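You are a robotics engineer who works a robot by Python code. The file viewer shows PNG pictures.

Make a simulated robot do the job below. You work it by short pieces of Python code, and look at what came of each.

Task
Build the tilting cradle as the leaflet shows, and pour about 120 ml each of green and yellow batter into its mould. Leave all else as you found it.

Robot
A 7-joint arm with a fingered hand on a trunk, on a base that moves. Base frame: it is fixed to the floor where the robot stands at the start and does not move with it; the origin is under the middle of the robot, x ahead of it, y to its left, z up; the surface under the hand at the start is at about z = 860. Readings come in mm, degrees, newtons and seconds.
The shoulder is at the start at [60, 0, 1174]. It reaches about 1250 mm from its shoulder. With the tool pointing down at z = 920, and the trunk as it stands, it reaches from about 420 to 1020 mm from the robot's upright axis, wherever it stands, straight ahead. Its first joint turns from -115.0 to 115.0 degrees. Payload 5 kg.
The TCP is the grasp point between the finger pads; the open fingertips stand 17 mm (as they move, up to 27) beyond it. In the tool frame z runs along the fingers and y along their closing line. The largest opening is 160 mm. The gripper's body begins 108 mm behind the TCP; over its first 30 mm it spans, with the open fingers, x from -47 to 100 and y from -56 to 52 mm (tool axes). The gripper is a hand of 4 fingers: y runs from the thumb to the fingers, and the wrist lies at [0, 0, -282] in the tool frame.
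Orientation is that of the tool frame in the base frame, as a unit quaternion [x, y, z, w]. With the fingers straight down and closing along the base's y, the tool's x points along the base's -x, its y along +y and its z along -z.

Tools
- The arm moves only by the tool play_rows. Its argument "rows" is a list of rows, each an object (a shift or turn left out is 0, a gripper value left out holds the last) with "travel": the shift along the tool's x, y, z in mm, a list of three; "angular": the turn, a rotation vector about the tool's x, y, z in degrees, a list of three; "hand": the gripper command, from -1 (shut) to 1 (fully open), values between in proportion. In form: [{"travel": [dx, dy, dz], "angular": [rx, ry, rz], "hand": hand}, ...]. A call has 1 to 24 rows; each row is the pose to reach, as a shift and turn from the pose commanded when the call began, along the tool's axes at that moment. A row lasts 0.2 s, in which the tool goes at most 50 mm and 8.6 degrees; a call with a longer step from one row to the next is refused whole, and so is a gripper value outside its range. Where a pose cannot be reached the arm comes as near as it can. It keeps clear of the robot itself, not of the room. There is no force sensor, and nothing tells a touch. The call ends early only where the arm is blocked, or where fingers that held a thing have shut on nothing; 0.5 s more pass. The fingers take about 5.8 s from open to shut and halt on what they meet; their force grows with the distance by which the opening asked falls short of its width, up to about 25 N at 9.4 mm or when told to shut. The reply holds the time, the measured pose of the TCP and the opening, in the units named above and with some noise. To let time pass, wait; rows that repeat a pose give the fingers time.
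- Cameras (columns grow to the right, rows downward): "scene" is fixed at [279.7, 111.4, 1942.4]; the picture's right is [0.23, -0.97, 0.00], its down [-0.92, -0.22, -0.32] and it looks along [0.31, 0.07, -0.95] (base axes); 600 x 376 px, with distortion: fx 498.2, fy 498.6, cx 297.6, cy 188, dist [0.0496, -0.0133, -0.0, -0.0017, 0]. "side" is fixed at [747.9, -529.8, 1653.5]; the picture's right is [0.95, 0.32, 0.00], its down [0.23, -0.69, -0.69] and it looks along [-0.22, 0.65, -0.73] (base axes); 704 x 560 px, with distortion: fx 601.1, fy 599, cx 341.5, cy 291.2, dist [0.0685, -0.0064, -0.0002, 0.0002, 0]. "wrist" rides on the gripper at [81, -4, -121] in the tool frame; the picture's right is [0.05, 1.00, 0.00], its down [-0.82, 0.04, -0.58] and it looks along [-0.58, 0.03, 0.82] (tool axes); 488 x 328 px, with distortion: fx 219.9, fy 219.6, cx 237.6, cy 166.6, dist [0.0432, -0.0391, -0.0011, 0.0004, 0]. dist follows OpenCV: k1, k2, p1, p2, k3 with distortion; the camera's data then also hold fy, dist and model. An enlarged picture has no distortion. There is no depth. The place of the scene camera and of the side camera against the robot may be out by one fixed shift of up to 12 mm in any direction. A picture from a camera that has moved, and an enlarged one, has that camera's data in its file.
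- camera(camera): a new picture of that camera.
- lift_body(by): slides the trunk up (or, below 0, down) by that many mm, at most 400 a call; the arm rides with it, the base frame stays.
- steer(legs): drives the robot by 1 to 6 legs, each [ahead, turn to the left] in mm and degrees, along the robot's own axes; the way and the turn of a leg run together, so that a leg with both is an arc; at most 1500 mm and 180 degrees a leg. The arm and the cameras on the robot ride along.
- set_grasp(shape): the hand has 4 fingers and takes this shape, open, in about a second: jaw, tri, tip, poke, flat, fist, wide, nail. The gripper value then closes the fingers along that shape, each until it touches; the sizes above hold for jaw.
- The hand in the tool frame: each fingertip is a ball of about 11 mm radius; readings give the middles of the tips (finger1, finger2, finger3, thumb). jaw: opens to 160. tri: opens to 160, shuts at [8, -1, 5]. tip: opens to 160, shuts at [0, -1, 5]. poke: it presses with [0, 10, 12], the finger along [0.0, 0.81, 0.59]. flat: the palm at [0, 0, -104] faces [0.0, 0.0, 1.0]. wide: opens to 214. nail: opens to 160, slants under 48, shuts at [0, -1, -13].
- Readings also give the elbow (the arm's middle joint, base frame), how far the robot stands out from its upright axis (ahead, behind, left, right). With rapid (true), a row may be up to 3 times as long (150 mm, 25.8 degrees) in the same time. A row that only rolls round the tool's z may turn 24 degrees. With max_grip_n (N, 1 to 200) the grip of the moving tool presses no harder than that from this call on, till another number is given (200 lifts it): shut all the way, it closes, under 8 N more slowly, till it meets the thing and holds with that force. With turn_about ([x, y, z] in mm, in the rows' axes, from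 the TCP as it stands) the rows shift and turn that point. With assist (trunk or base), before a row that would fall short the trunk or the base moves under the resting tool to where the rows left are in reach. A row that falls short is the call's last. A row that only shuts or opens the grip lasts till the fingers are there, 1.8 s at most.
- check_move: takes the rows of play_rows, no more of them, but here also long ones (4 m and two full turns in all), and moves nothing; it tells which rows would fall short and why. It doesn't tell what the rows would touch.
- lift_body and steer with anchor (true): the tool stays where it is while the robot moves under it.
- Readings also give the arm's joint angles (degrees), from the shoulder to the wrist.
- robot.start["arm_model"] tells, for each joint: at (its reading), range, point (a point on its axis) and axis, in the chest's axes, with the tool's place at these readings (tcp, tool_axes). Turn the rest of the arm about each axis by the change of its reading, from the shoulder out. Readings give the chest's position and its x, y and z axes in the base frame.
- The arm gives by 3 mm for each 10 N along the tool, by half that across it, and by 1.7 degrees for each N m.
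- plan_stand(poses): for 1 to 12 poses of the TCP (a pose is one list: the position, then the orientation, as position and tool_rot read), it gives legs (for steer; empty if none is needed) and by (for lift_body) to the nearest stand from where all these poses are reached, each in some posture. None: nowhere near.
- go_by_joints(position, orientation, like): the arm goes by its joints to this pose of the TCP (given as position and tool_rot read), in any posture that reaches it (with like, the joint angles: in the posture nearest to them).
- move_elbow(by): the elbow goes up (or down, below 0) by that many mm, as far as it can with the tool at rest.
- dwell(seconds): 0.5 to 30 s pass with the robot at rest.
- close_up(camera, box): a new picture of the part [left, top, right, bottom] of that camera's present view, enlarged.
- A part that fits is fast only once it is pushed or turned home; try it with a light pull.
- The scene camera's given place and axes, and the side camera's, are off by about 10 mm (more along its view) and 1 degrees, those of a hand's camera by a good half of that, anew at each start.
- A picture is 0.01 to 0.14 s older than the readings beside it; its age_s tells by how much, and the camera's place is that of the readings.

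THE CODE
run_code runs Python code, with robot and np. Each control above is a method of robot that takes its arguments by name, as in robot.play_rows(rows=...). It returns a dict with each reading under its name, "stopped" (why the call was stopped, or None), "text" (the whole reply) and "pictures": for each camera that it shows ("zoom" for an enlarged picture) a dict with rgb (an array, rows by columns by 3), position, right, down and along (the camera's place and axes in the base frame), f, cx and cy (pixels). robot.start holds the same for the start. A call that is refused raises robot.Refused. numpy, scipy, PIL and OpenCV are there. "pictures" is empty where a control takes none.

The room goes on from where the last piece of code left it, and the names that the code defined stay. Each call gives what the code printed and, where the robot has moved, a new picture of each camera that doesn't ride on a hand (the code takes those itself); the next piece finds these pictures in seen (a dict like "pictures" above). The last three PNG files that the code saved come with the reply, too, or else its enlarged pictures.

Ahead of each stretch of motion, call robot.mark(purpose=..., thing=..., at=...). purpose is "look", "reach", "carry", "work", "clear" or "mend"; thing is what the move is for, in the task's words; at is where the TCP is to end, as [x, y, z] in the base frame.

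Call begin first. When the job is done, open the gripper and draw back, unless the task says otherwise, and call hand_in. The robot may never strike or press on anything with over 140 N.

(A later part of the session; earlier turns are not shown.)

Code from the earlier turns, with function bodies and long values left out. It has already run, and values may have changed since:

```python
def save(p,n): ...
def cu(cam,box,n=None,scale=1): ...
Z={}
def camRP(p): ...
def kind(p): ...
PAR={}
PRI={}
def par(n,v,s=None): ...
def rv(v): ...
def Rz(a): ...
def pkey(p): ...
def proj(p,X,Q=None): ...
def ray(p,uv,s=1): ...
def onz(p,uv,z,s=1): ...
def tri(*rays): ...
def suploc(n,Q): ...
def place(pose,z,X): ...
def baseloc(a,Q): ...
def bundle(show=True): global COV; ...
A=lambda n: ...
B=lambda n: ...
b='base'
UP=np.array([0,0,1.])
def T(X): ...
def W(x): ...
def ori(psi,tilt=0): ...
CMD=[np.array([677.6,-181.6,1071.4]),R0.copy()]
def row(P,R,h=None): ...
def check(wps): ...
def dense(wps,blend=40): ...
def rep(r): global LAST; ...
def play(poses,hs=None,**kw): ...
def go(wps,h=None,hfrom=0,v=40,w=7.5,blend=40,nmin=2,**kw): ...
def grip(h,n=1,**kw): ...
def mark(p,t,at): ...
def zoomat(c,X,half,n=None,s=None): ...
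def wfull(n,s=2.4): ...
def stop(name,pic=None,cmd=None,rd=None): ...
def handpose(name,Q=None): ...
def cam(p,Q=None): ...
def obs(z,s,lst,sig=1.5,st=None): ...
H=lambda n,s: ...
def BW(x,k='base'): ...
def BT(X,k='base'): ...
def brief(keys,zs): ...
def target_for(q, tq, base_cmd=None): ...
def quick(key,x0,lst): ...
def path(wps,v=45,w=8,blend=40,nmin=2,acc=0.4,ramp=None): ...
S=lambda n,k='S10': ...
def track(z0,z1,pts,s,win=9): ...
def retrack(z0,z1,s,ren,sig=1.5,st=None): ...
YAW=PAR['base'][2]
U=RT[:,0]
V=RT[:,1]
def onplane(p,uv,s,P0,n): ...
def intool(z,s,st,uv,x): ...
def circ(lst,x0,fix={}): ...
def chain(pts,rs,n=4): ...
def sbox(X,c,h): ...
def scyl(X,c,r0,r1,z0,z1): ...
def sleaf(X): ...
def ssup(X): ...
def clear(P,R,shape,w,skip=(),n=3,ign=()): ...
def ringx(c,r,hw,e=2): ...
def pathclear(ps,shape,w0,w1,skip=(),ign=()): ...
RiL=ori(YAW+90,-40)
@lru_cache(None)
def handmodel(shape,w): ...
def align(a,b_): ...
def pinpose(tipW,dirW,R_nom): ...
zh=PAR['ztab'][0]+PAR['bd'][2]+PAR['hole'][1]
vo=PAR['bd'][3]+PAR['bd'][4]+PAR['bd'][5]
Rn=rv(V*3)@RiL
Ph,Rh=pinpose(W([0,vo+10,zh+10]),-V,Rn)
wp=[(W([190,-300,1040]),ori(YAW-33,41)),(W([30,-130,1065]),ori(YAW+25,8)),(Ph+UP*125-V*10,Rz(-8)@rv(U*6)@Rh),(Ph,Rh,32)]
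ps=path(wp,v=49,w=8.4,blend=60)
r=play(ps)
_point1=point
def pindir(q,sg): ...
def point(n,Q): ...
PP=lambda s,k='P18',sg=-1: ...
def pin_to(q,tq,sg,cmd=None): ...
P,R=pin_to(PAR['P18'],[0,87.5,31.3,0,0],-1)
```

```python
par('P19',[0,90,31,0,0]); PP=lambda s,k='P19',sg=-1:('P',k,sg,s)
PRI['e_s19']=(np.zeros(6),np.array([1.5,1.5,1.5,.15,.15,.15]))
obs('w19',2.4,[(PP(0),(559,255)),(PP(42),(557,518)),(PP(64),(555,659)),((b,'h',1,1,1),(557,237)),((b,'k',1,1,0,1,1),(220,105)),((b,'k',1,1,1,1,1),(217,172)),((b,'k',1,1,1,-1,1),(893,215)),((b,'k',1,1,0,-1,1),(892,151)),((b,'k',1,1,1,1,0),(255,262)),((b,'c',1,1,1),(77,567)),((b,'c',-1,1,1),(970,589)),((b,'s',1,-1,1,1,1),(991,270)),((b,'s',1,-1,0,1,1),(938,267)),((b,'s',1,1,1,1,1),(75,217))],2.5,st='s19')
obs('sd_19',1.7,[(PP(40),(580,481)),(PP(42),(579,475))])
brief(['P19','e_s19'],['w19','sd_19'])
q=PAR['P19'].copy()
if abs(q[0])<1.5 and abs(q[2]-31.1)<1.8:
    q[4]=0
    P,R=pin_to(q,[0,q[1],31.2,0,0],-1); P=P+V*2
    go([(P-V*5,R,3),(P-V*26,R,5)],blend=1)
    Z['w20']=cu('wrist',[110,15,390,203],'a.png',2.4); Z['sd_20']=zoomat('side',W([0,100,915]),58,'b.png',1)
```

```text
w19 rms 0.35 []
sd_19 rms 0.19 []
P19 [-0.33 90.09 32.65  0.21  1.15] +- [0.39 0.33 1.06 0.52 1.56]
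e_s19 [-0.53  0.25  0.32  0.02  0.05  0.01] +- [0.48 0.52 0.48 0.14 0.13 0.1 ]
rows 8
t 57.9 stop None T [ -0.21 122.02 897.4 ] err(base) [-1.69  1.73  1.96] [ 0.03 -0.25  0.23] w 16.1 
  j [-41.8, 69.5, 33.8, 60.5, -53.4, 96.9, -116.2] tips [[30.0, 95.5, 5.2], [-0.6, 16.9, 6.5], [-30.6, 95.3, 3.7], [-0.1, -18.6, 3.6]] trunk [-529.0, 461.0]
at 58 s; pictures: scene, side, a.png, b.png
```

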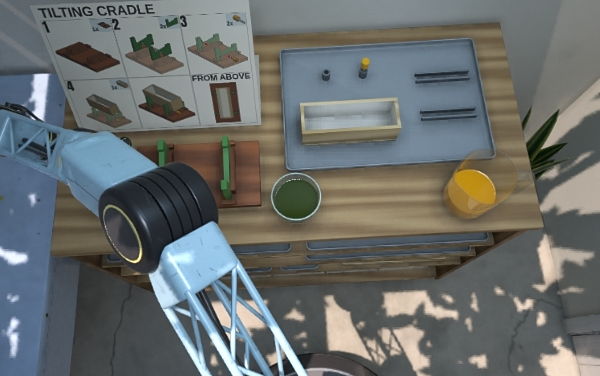

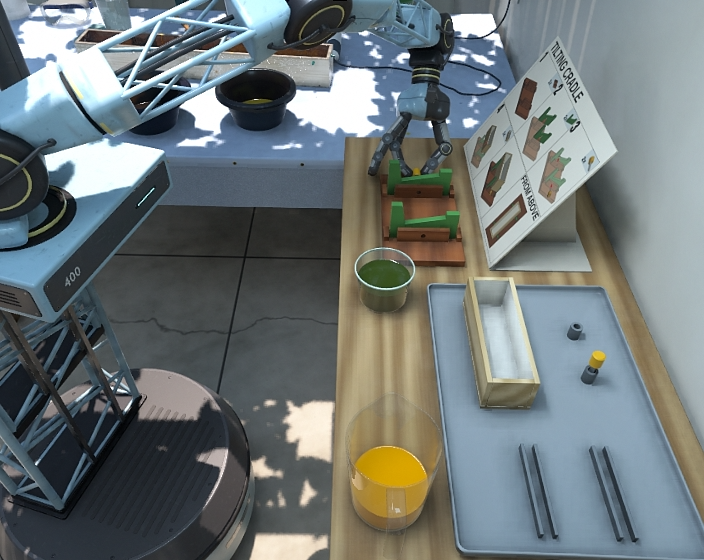

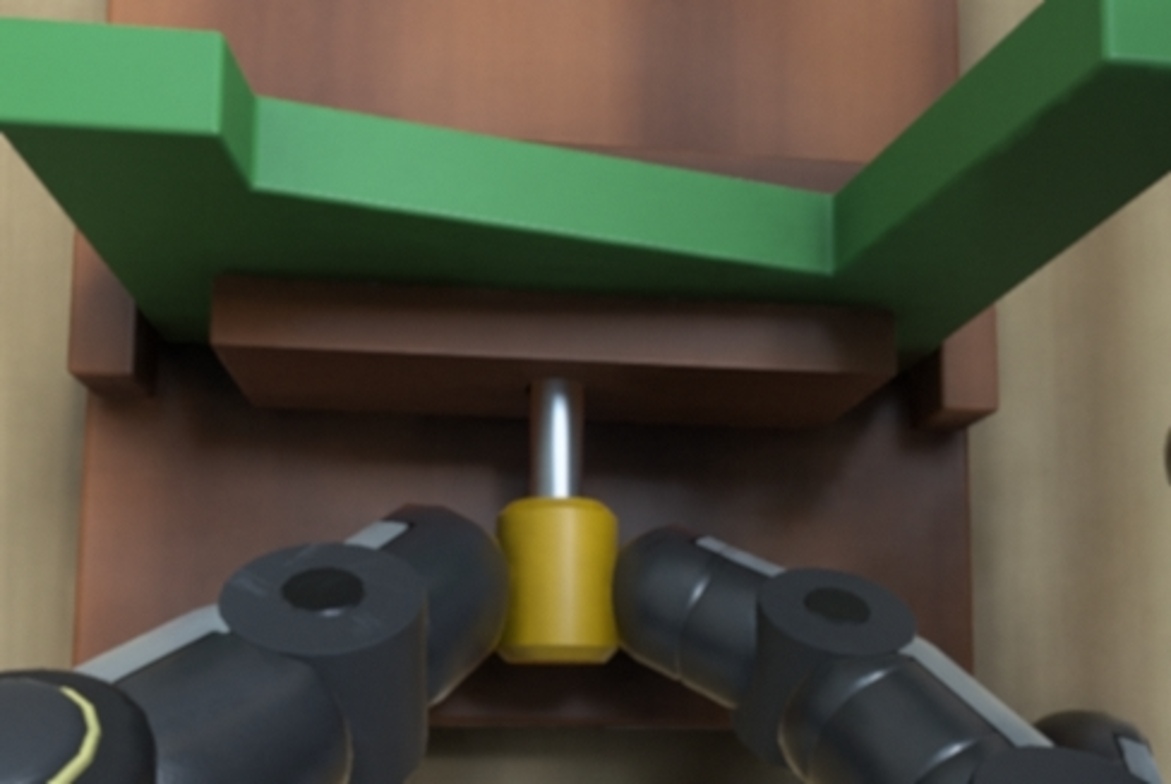

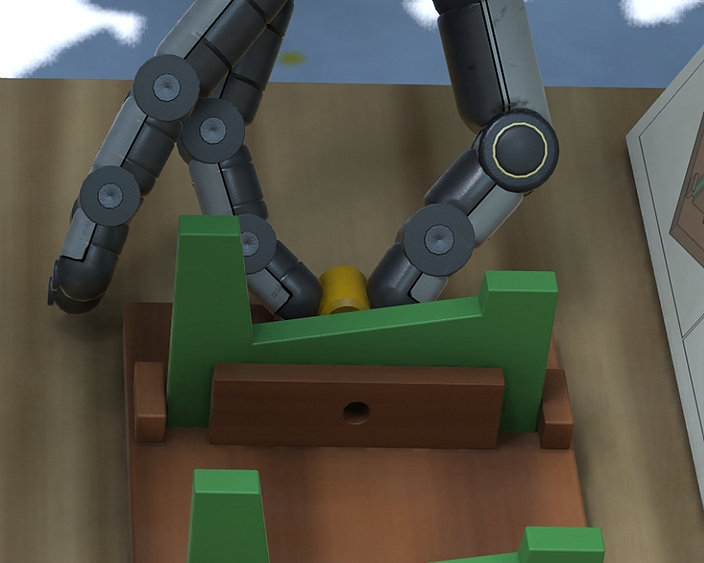

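```python
go([(CMD[0]-V*20,CMD[1])],v=4)
stop('s21')
Z['w21']=cu('wrist',[160,80,340,200],'a.png',2.4); Z['sd_21']=zoomat('side',W([0,100,915]),58,'b.png'); Z['sc_21']=zoomat('scene',W([0,110,910]),50,'c.png')
```

```text
rows 8
t 59.5 stop None T [  0.63 105.05 897.3 ] err(base) [-1.76  4.88  1.86] [ 0.11 -0.32  0.26] w 16.2 
  j [-40.2, 68.2, 33.5, 63.5, -53.5, 95.4, -115.9] tips [[30.0, 95.5, 5.2], [-0.6, 16.9, 6.5], [-30.6, 95.3, 3.7], [-0.1, -18.6, 3.6]] trunk [-529.0, 461.0]
stop s21 read-cmd [-1.76  4.88  1.86] pic-cmd [-1.46  3.67  3.61] [ 0.18 -0.34  0.52]
at 60 s; pictures: scene, side, a.png, b.png, c.png
```

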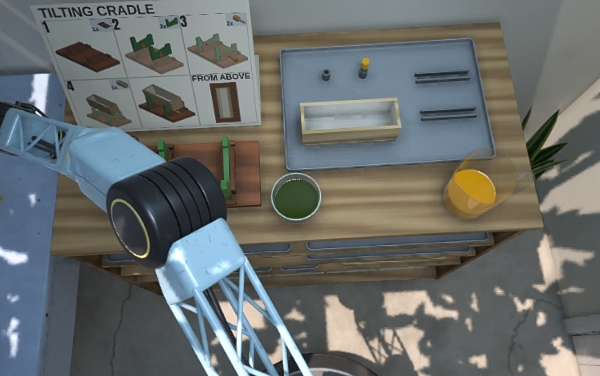

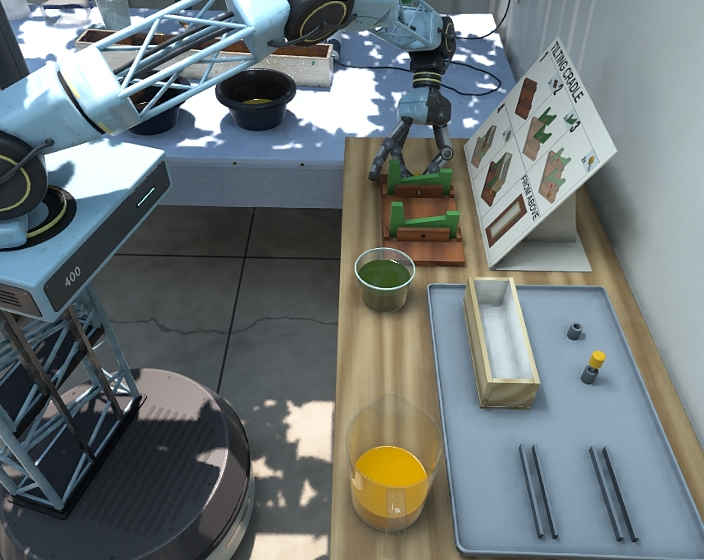

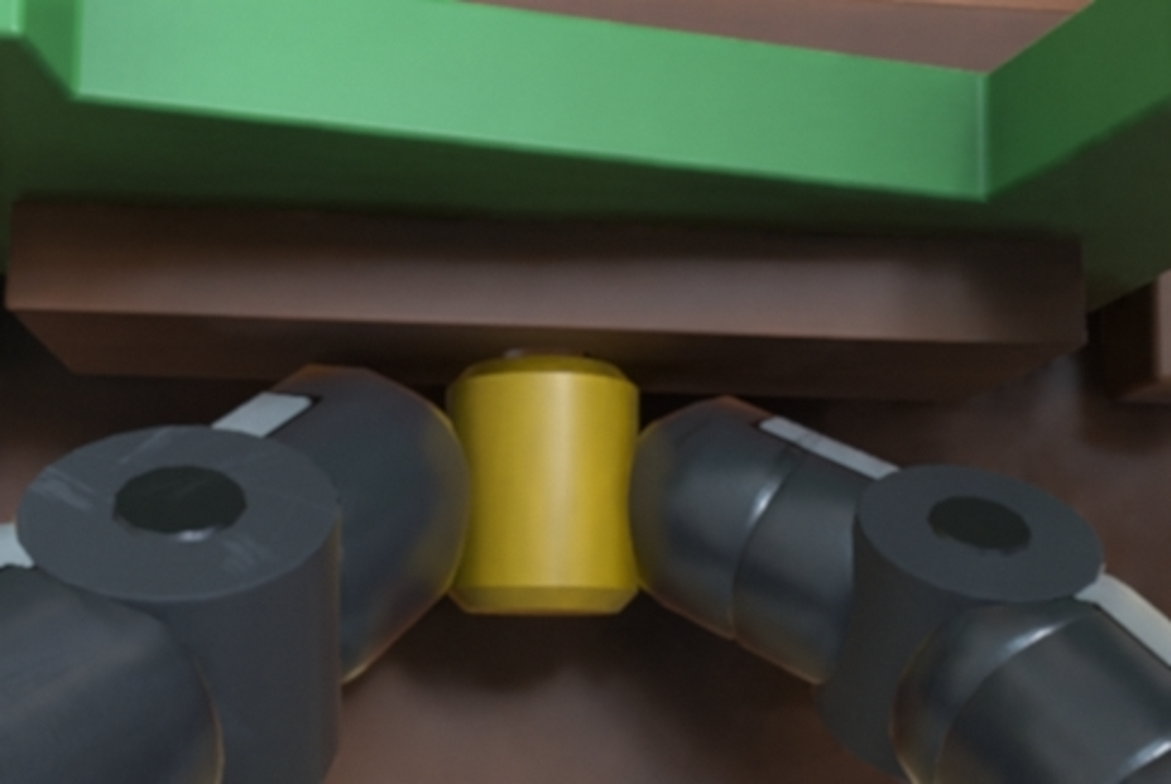

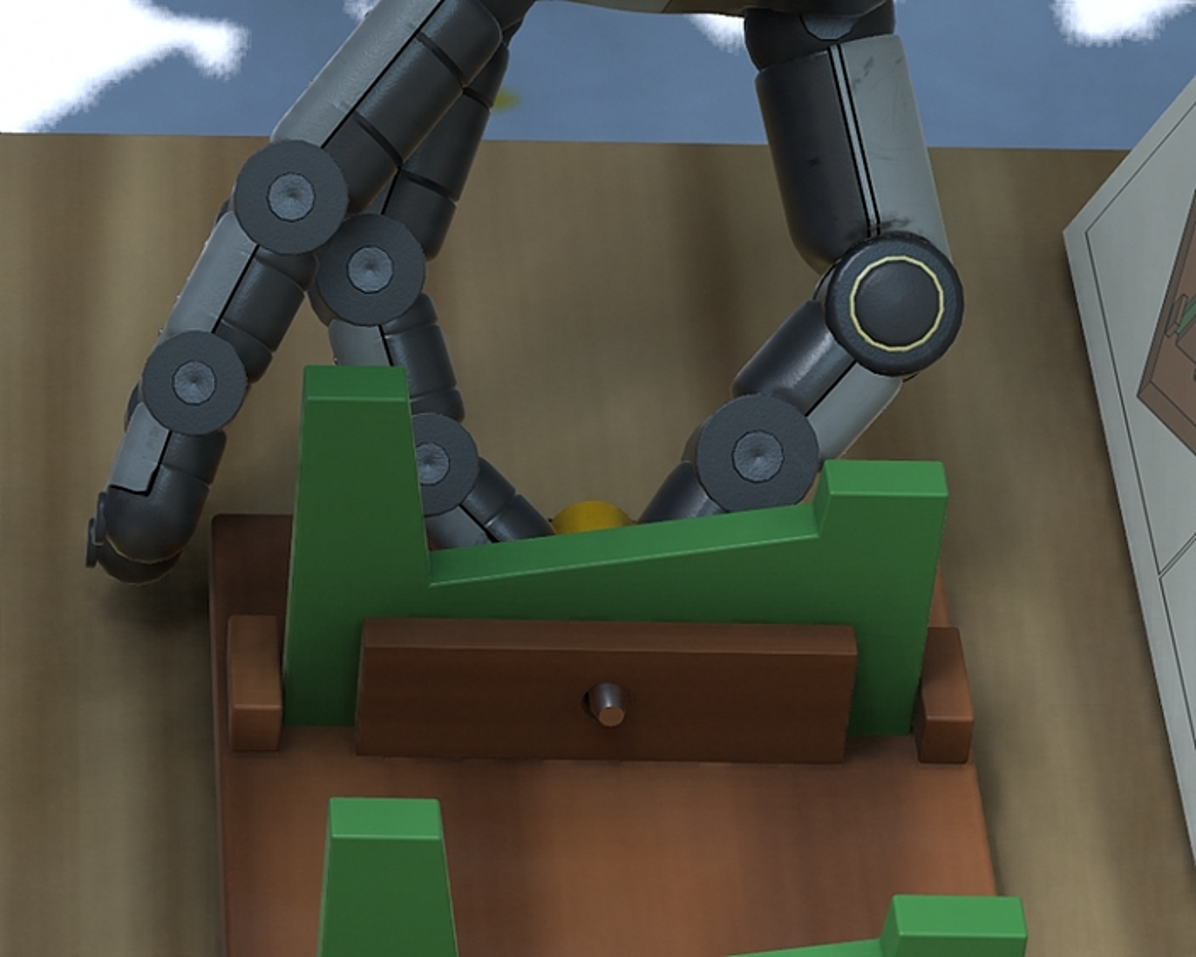

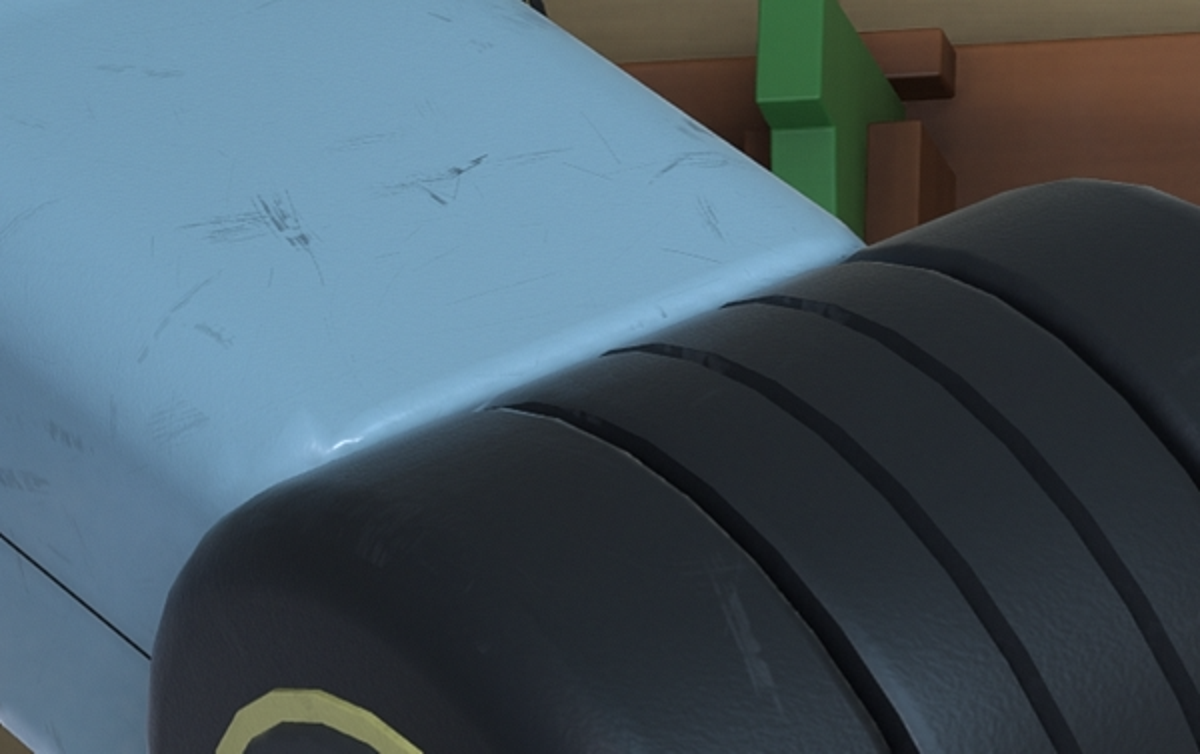

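```python
par('P21',[0,48,31.1,0,0],[1,10,.8,2,1.5]); PP=lambda s,k='P21',sg=-1:('P',k,sg,s)
PRI['e_s21']=(np.zeros(6),np.array([2,2,2,.25,.25,.25]))
obs('w21',2.4,[(PP(42),(543,387)),(PP(64),(543,612)),((b,'k',1,1,0,1,1),(12,199)),((b,'k',1,1,1,1,1),(5,307)),((b,'k',1,1,1,-1,1),(1086,343)),((b,'k',1,1,0,-1,1),(1081,240)),(('S','SA','lo+'),(986,198)),(('S','SA','lo-'),(985,73)),(('S','SA','hi+'),(75,97))],2.5,st='s21')
obs('sd_21',1.7,[(PP(0),(611,716))]+[(('S','SA',n),uv) for n,uv in [('To+',(305,365)),('Ti+',(405,366)),('Ti-',(408,401)),('To-',(304,398)),('lo-',(431,586)),('hi-',(817,537)),('Si+',(825,460)),('So+',(942,462)),('So-',(947,497)),('Si-',(829,495))]])
brief(['P21','e_s21','SA'],['w21','sd_21'])
print(T(handpose('s21')[0]),T(CMD[0]))
```

```text
w21 rms 0.49 []
sd_21 rms 0.56 []
P21 [ 0.73 47.97 31.55  0.29 -0.7 ] +- [0.28 0.29 0.46 0.39 1.48]
e_s21 [-0.12  0.94  0.55 -0.08  0.11 -0.01] +- [0.45 0.49 0.49 0.25 0.23 0.14]
SA [ 0.09 69.71 16.18 -0.09  0.03 -0.03] +- [0.16 0.29 0.41 0.35 0.14 0.17]
[  0.86 103.84 897.81] [  0.91  99.87 895.44]
at 60 s; pictures: none, as the robot has not moved
```

```python
go([(CMD[0]-V*2.5+UP*.5,CMD[1])],v=2,nmin=2)
Z['w22']=cu('wrist',[160,80,340,200],'a.png',2.4); Z['sd_22']=zoomat('side',W([0,100,915]),58,'b.png',1)
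print([(Z[k]['cx'],Z[k]['cy']) for k in('sd_21','sd_22')])
print(track('sd_21','sd_22',[(611,716),(843,762),(305,365)],1.7,6))
```

```text
rows 4
t 60.6 stop None T [  1.43 100.42 898.5 ] err(base) [-0.38  3.08  2.56] [ 0.26 -0.06  0.43] w 16.2 
  j [-39.8, 67.9, 33.6, 64.2, -53.4, 95.1, -115.9] tips [[30.0, 95.5, 5.2], [-0.6, 16.9, 6.5], [-30.6, 95.3, 3.7], [-0.1, -18.6, 3.6]] trunk [-529.0, 461.0]
[(-110.3, 1013.2), (-110.3, 1013.2)]
[array([611.  , 726.54]), array([843. , 772.2]), array([304.66, 373.84])]
at 61 s; pictures: scene, side, a.png, b.png
```

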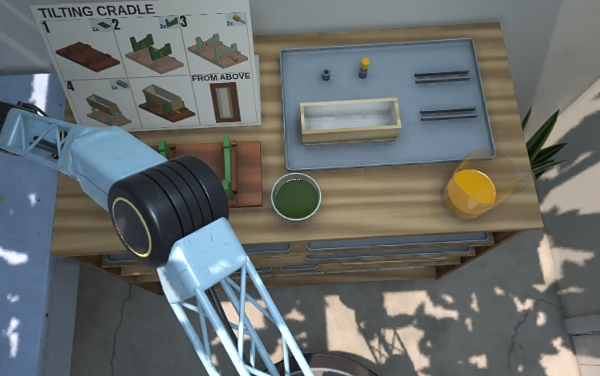

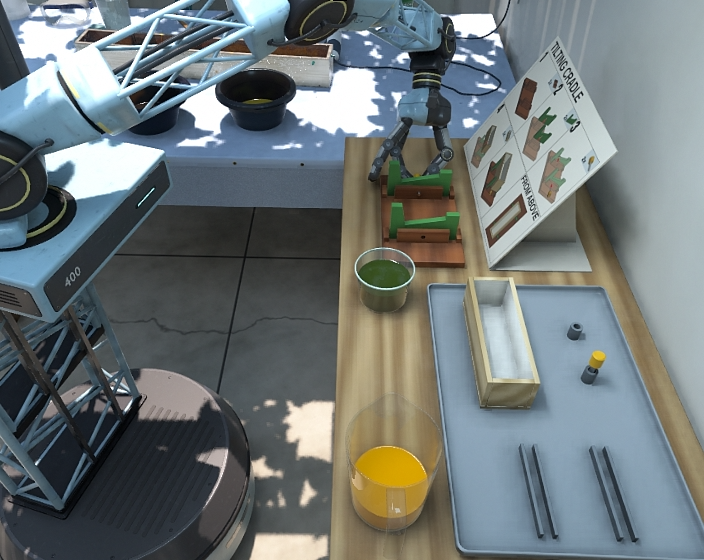

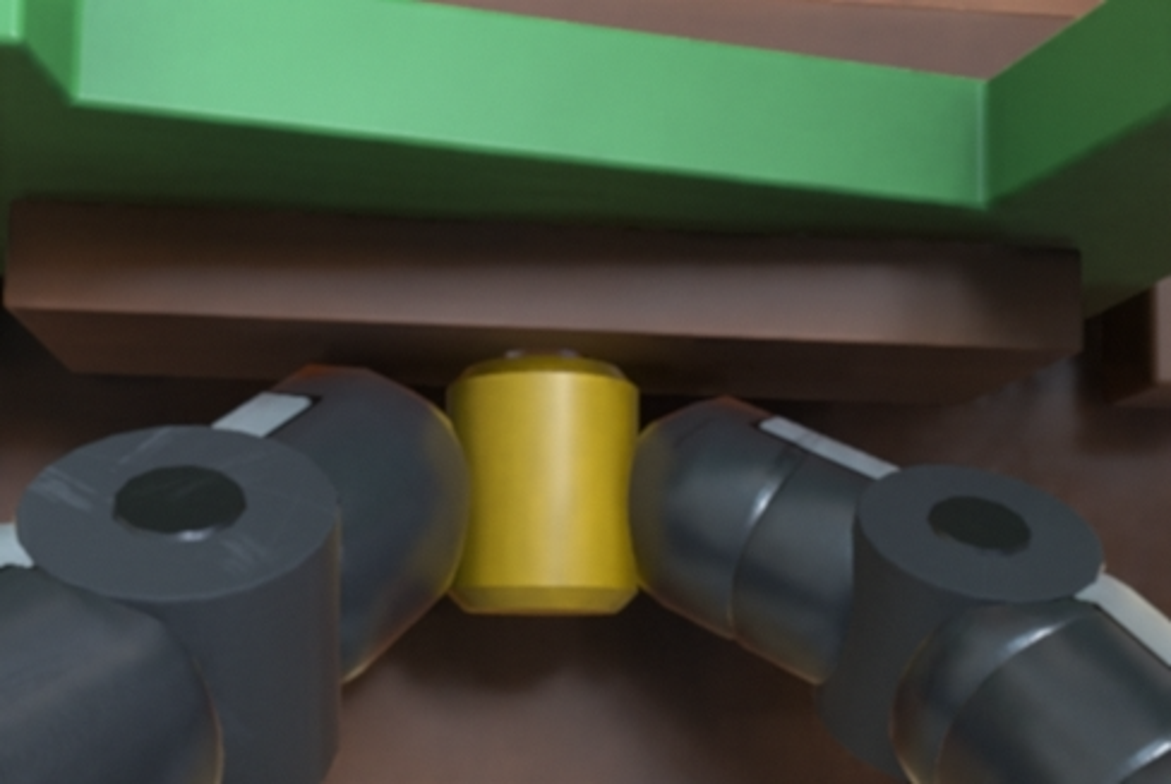

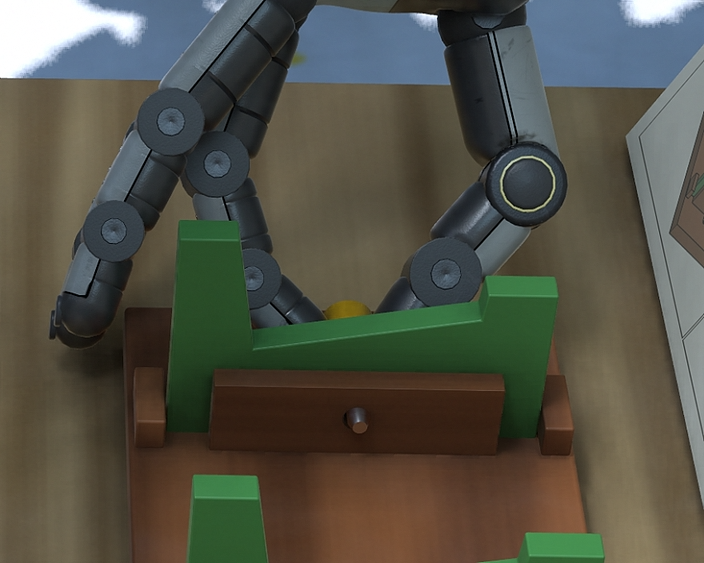

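```python
go([(CMD[0]+V*7+UP*.7,CMD[1])],v=2.5,nmin=2)
Z['w23']=cu('wrist',[160,80,340,200],'a.png',2.4); Z['sd_23']=zoomat('side',W([0,100,915]),58,'b.png',1)
print([(Z[k]['cx'],Z[k]['cy']) for k in('sd_21','sd_23')])
print(track('sd_21','sd_23',[(611,716),(843,762),(305,365),(897,303)],1.7,6))
```

```text
rows 6
t 61.9 stop None T [  2.22 104.78 897.7 ] err(base) [1.14 0.78 1.06] [-0.26 -0.14 -0.07] w 15.6 
  j [-40.4, 68.4, 33.4, 63.1, -53.2, 95.8, -115.9] tips [[30.0, 95.5, 5.2], [-0.6, 16.9, 6.5], [-30.6, 95.3, 3.7], [-0.1, -18.6, 3.6]] trunk [-529.0, 461.0]
[(-110.3, 1013.2), (-110.3, 1013.2)]
[array([608.28, 718.38]), array([843.  , 773.22]), array([304.66, 374.18]), array([895.3 , 305.72])]
at 62 s; pictures: scene, side, a.png, b.png
```

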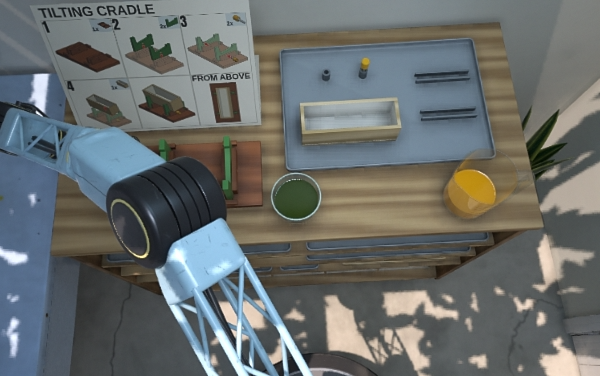

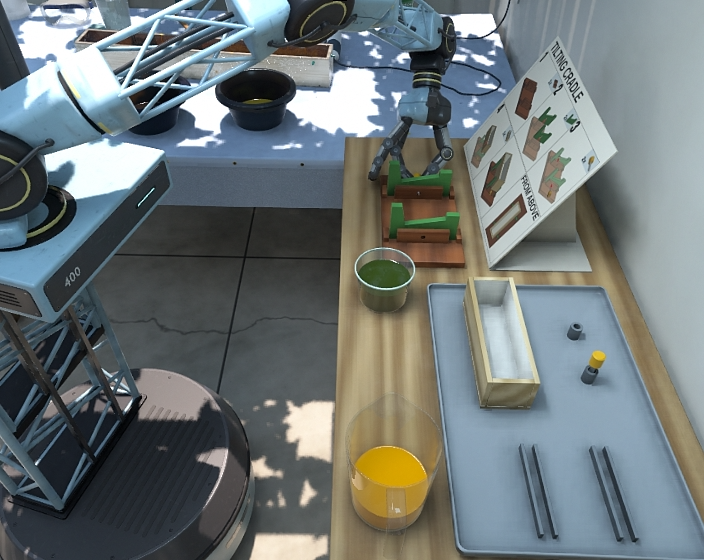

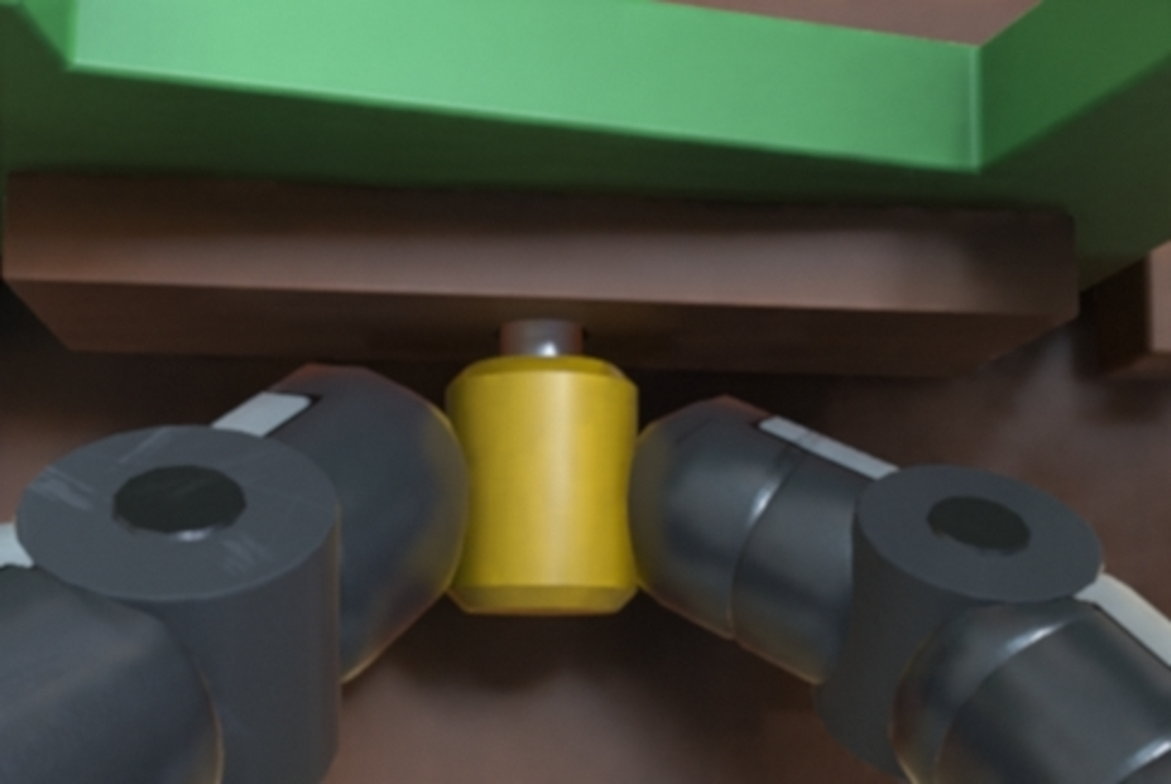

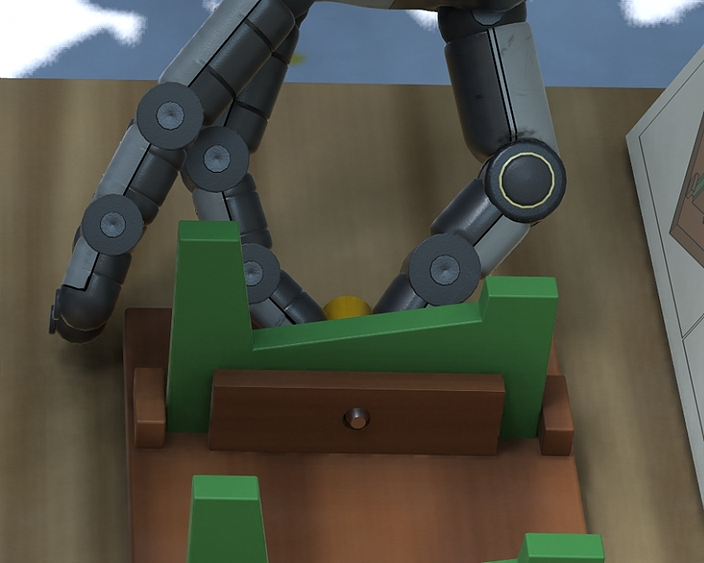

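```python
mark('work','pin',CMD[0]-V*3)
grip(25)
go([(CMD[0]+V*5-UP*.3,CMD[1])],v=3,nmin=2)
grip(0,2,max_grip_n=12)
Z['w24']=cu('wrist',[160,80,340,200],'a.png',1.5)
go([(CMD[0]-V*7.5,CMD[1])],v=2.5,nmin=2)
Z['w25']=cu('wrist',[160,80,340,200],'b.png',2.4); Z['sd_25']=zoomat('side',W([0,100,915]),58,'c.png',1)
print([(Z[k]['cx'],Z[k]['cy']) for k in('sd_21','sd_25')])
print(track('sd_21','sd_25',[(611,716),(843,762),(305,365),(897,303)],1.7,6))
```

```text
t 63.3 stop None T [ -0.29 105.12 899.  ] err(base) [-1.36  0.38  2.36] [-0.19 -0.    0.05] w 27.3 
  j [-40.4, 68.4, 33.4, 63.1, -53.2, 95.8, -115.9] tips [[30.0, 95.5, 5.2], [-0.6, 21.3, 5.6], [-30.6, 95.3, 3.7], [-0.1, -23.3, 3.1]] trunk [-529.0, 461.0]
rows 5
t 64.5 stop None T [  1.11 109.08 898.6 ] err(base) [ 0.28 -0.21  2.26] [-0.23 -0.35 -0.16] w 25.7 
  j [-40.9, 68.8, 33.3, 62.1, -53.2, 96.3, -115.9] tips [[30.0, 95.5, 5.2], [-0.6, 21.3, 5.6], [-30.6, 95.3, 3.7], [-0.6, -24.5, 4.4]] trunk [-529.0, 461.0]
t 66.2 stop None T [  2.15 109.4  898.8 ] err(base) [1.18 0.39 2.46] [-0.21 -0.44  0.04] w 13.9 
  j [-40.9, 68.8, 33.3, 62.1, -53.3, 96.1, -116.0] tips [[30.7, 107.0, -2.1], [0.0, 16.2, 6.3], [-29.7, 109.4, -2.5], [0.1, -19.5, 4.0]] trunk [-529.0, 461.0]
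rows 6
t 67.7 stop None T [  1.6  104.45 897.7 ] err(base) [-0.09  2.67  1.36] [-0.09 -0.16  0.29] w 14.0 
  j [-40.3, 68.2, 33.3, 63.3, -53.2, 95.6, -116.0] tips [[28.8, 97.5, 3.9], [0.0, 16.2, 6.3], [-29.8, 101.2, 2.0], [0.2, -18.5, 3.9]] trunk [-529.0, 461.0]
[(-110.3, 1013.2), (-110.3, 1013.2)]
[array([603.52, 726.2 ]), array([843.  , 773.22]), array([304.66, 374.18]), array([895.98, 302.32])]
at 68 s; pictures: scene, side, a.png, b.png, c.png
```

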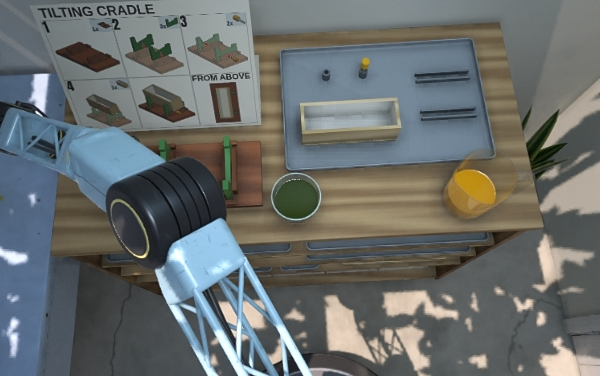

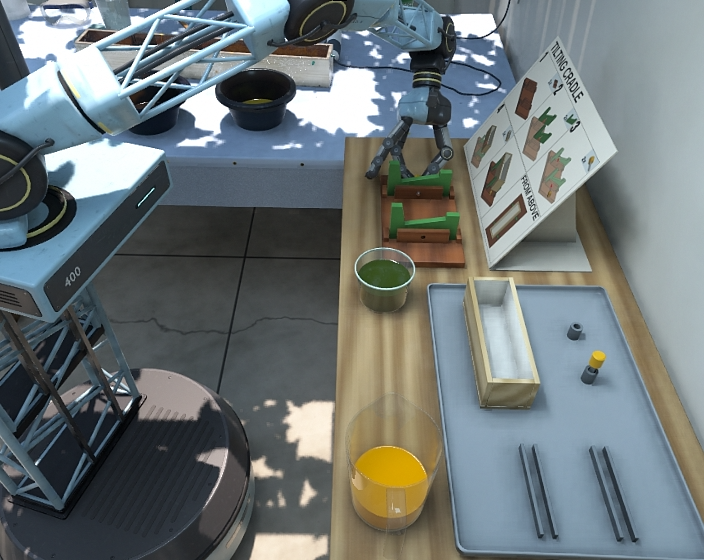

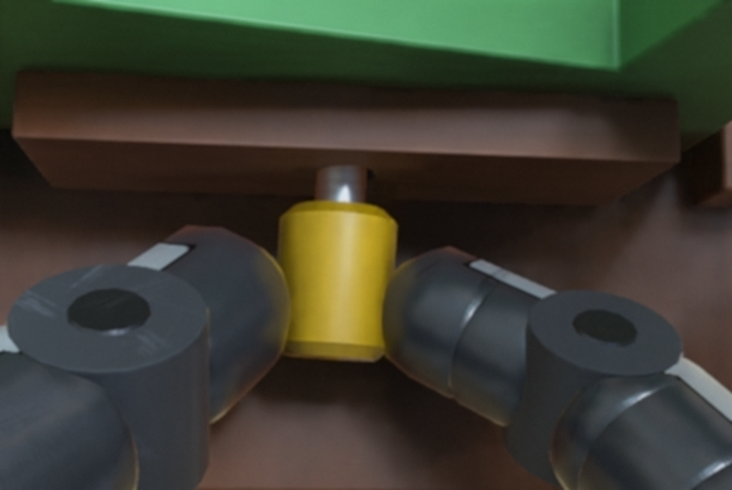

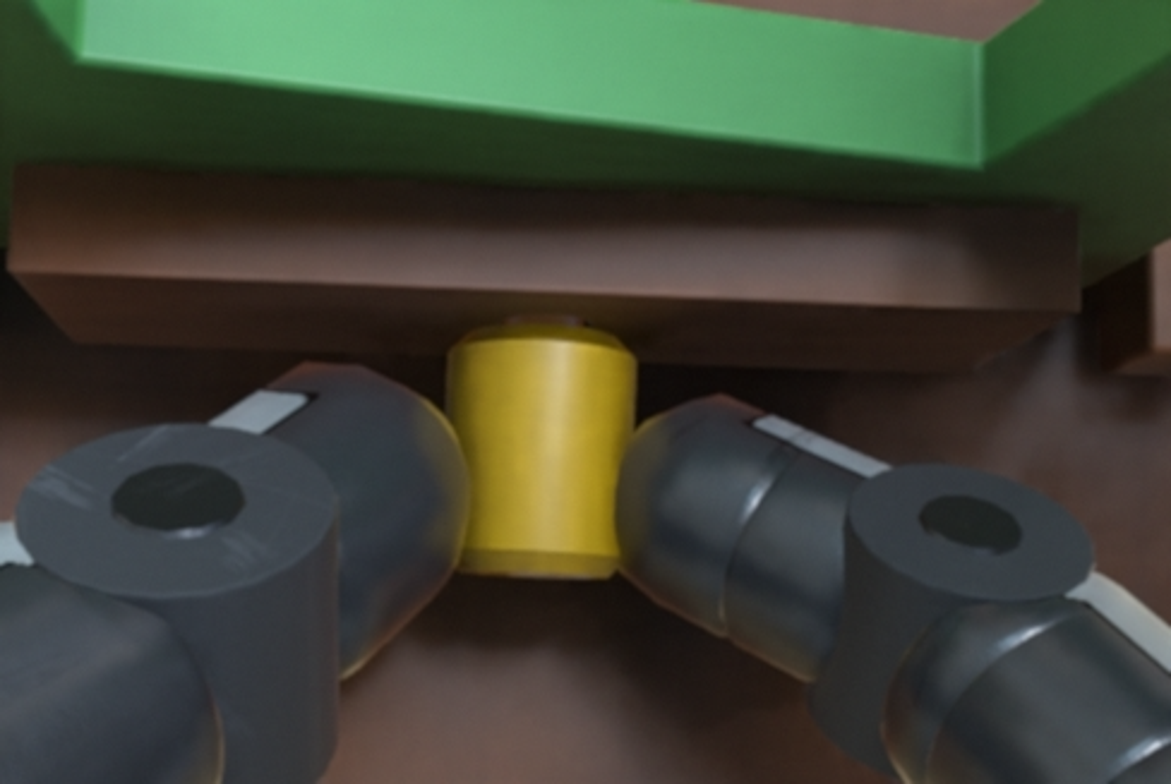

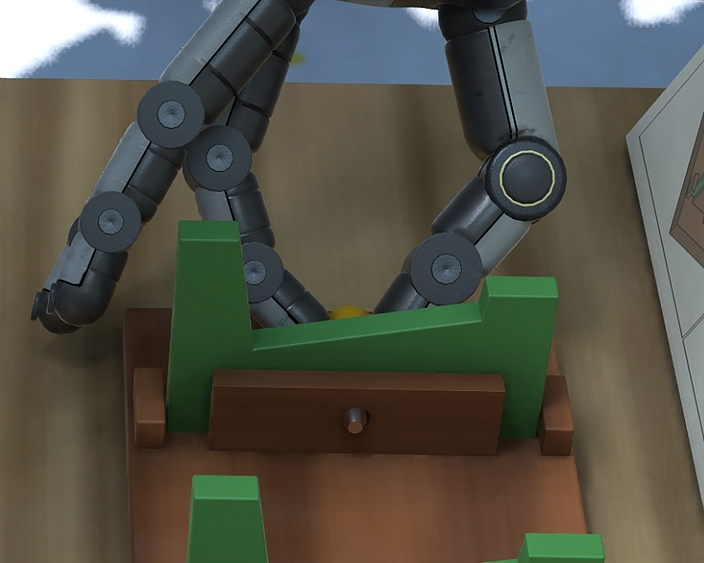

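```python
go([(CMD[0]-V*2.8,CMD[1])],v=2.5,nmin=2)
Z['w26']=cu('wrist',[160,80,340,200],'b.png',2.4); Z['sd_26']=zoomat('side',W([0,100,915]),58,'c.png',1)
print([(Z[k]['cx'],Z[k]['cy']) for k in('sd_21','sd_26')])
print(track('sd_21','sd_26',[(611,716),(843,762),(305,365),(897,303)],1.7,6))
```

```text
rows 4
t 68.5 stop None T [  0.23 102.67 897.2 ] err(base) [-1.69  3.25  0.86] [ 0.02 -0.2   0.39] w 14.0 
  j [-40.2, 68.1, 33.3, 63.6, -53.2, 95.3, -116.0] tips [[28.8, 97.5, 3.9], [0.0, 16.2, 6.3], [-29.8, 101.2, 2.0], [0.2, -18.5, 3.9]] trunk [-529.0, 461.0]
[(-110.3, 1013.2), (-110.3, 1013.2)]
[array([604.2 , 728.24]), array([843.  , 773.22]), array([304.66, 374.18]), array([895.3 , 305.04])]
at 69 s; pictures: scene, side, b.png, c.png
```

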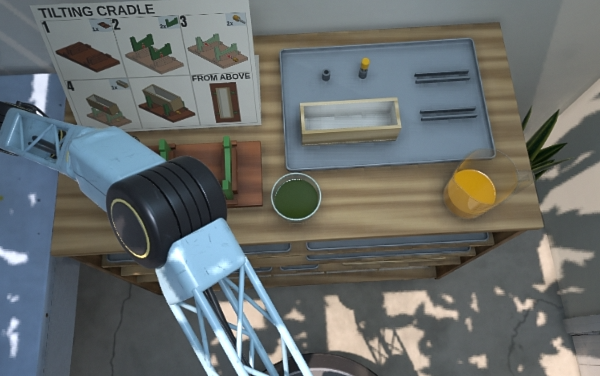

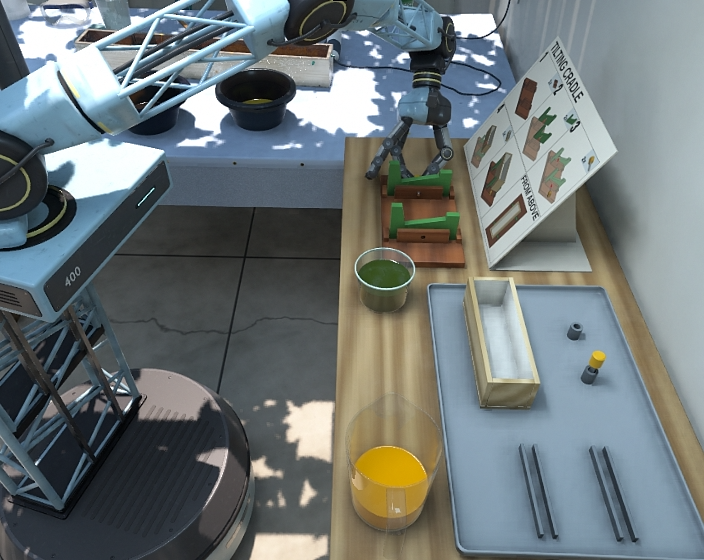

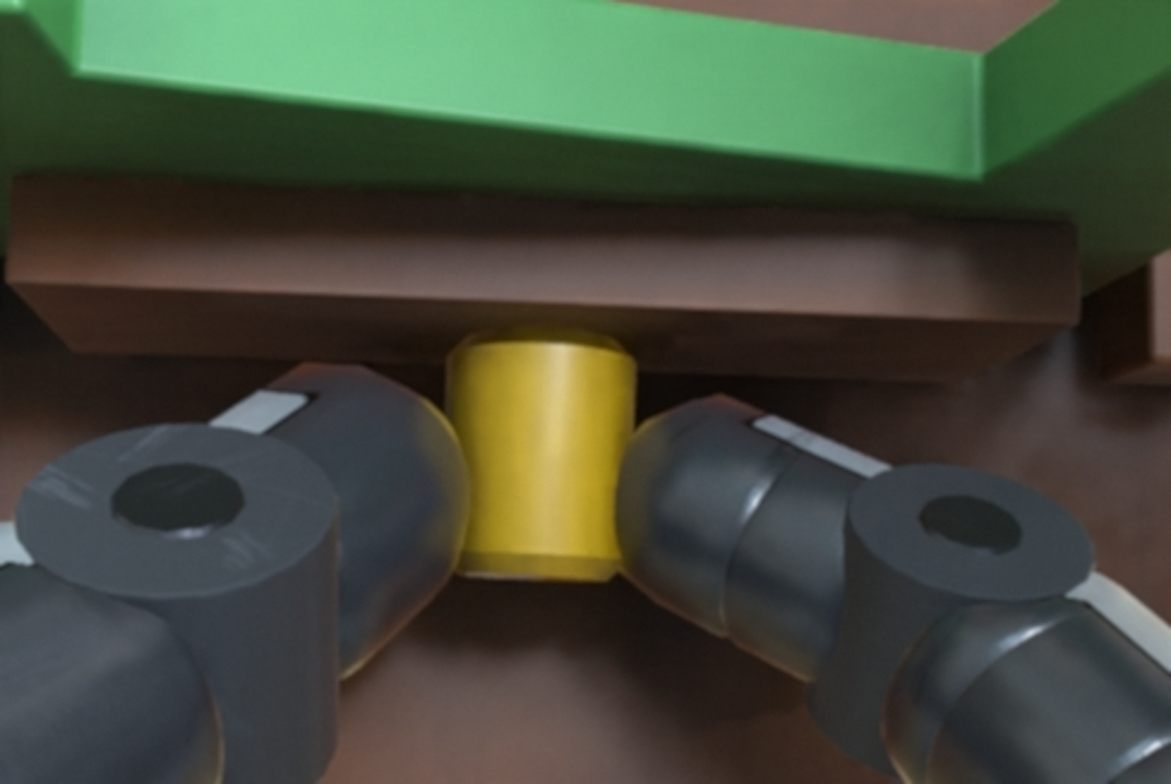

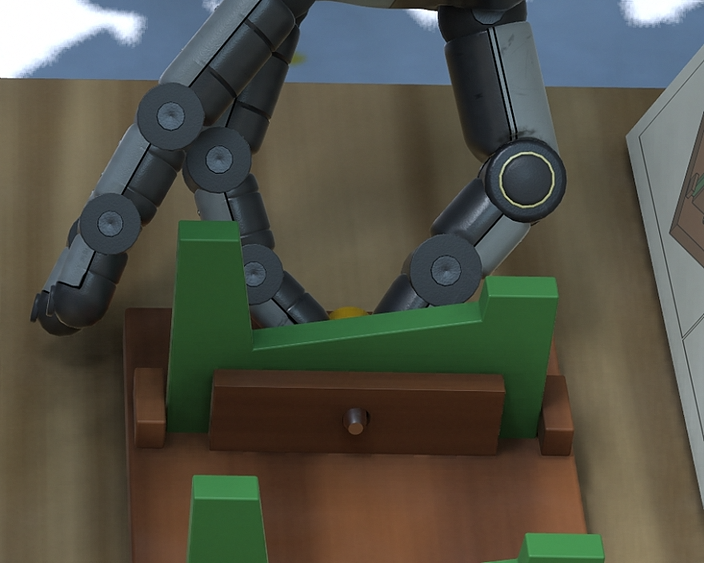

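```python
go([(CMD[0]-V*1.5,CMD[1])],v=2.5,nmin=2)
Z['sd_27']=zoomat('side',W([0,100,915]),58); Z['w27']=cu('wrist',[160,80,340,200],'a.png',1.5)
print(track('sd_21','sd_27',[(611,716),(843,762),(305,365),(897,303)],1.7,6))
go([(CMD[0]+V*6.5,CMD[1])],v=2.5,nmin=2)
Z['w28']=cu('wrist',[160,80,340,200],'b.png',1.5); Z['sd_28']=zoomat('side',W([0,100,915]),58)
print([(Z[k]['cx'],Z[k]['cy']) for k in('sd_21','sd_27','sd_28')])
print(track('sd_21','sd_28',[(611,716),(843,762),(305,365),(897,303)],1.7,6))
```

```text
rows 3
t 69.2 stop None T [ -0.01 102.22 897.2 ] err(base) [-2.23  4.19  0.86] [ 0.02 -0.2   0.39] w 14.1 
  j [-40.1, 68.0, 33.3, 63.8, -53.1, 95.2, -116.0] tips [[28.8, 97.5, 3.9], [0.0, 16.2, 6.3], [-29.8, 101.2, 2.0], [0.2, -18.5, 3.9]] trunk [-529.0, 461.0]
[array([606.24, 729.6 ]), array([843.  , 773.22]), array([304.66, 374.18]), array([894.62, 306.06])]
rows 6
t 70.5 stop None T [  0.47 103.12 897.2 ] err(base) [-0.15 -1.04  0.86] [-0.23 -0.11 -0.  ] w 14.1 
  j [-40.5, 68.4, 33.2, 63.0, -53.1, 95.8, -116.0] tips [[28.8, 97.5, 3.9], [-0.2, 17.7, 5.7], [-29.8, 101.2, 2.0], [0.2, -18.5, 3.9]] trunk [-529.0, 461.0]
[(-110.3, 1013.2), (-110.3, 1013.2), (-110.3, 1013.2)]
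[array([605.56, 727.9 ]), array([843.  , 773.22]), array([304.66, 374.18]), array([896.32, 305.04])]
at 71 s; pictures: scene, side, a.png, b.png
```

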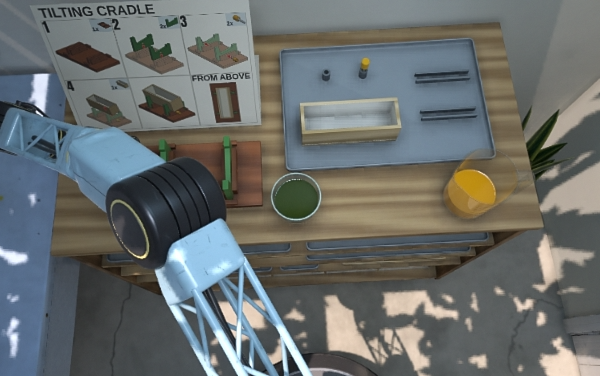

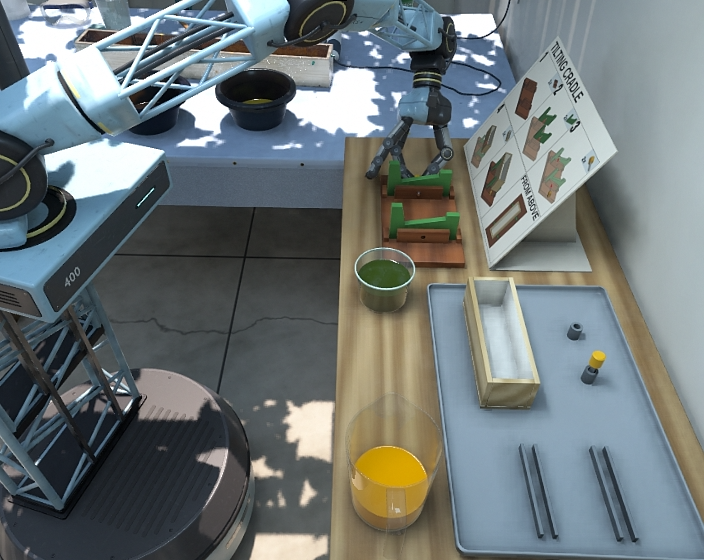

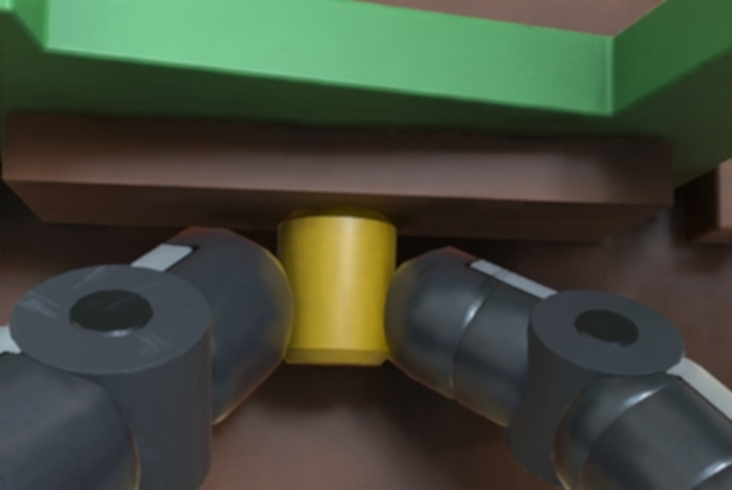

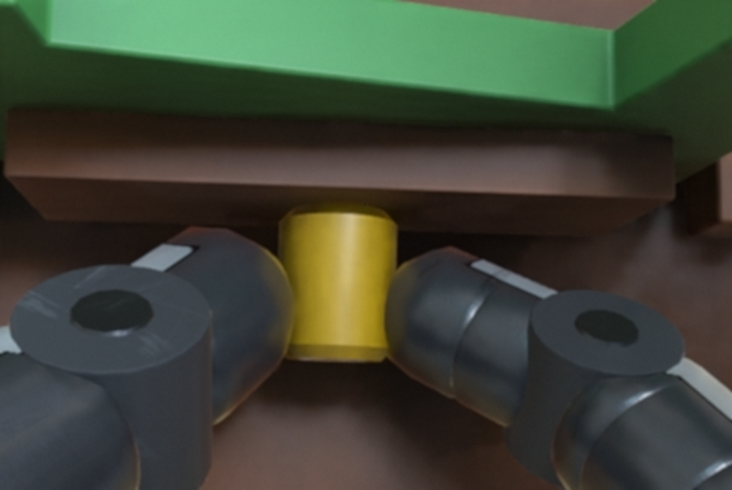

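```python
go([(CMD[0]+V*2.5,CMD[1])],v=2.5,nmin=2)
Z['w29']=cu('wrist',[160,80,340,200],'b.png',1.5); Z['sd_29']=zoomat('side',W([0,100,915]),58)
print(track('sd_21','sd_29',[(611,716),(843,762),(305,365),(897,303)],1.7,6))
```

```text
rows 4
t 71.6 stop None T [  1.08 106.9  898.7 ] err(base) [0.07 0.37 2.36] [-0.24 -0.24  0.14] w 14.1 
  j [-40.7, 68.6, 33.1, 62.6, -53.1, 96.0, -116.0] tips [[28.8, 97.5, 3.9], [0.1, 16.0, 5.7], [-29.8, 101.2, 2.0], [0.2, -18.5, 3.9]] trunk [-529.0, 461.0]
[array([604.88, 721.44]), array([843.  , 773.22]), array([304.66, 374.18]), array([894.62, 298.92])]
at 72 s; pictures: scene, side, b.png
```

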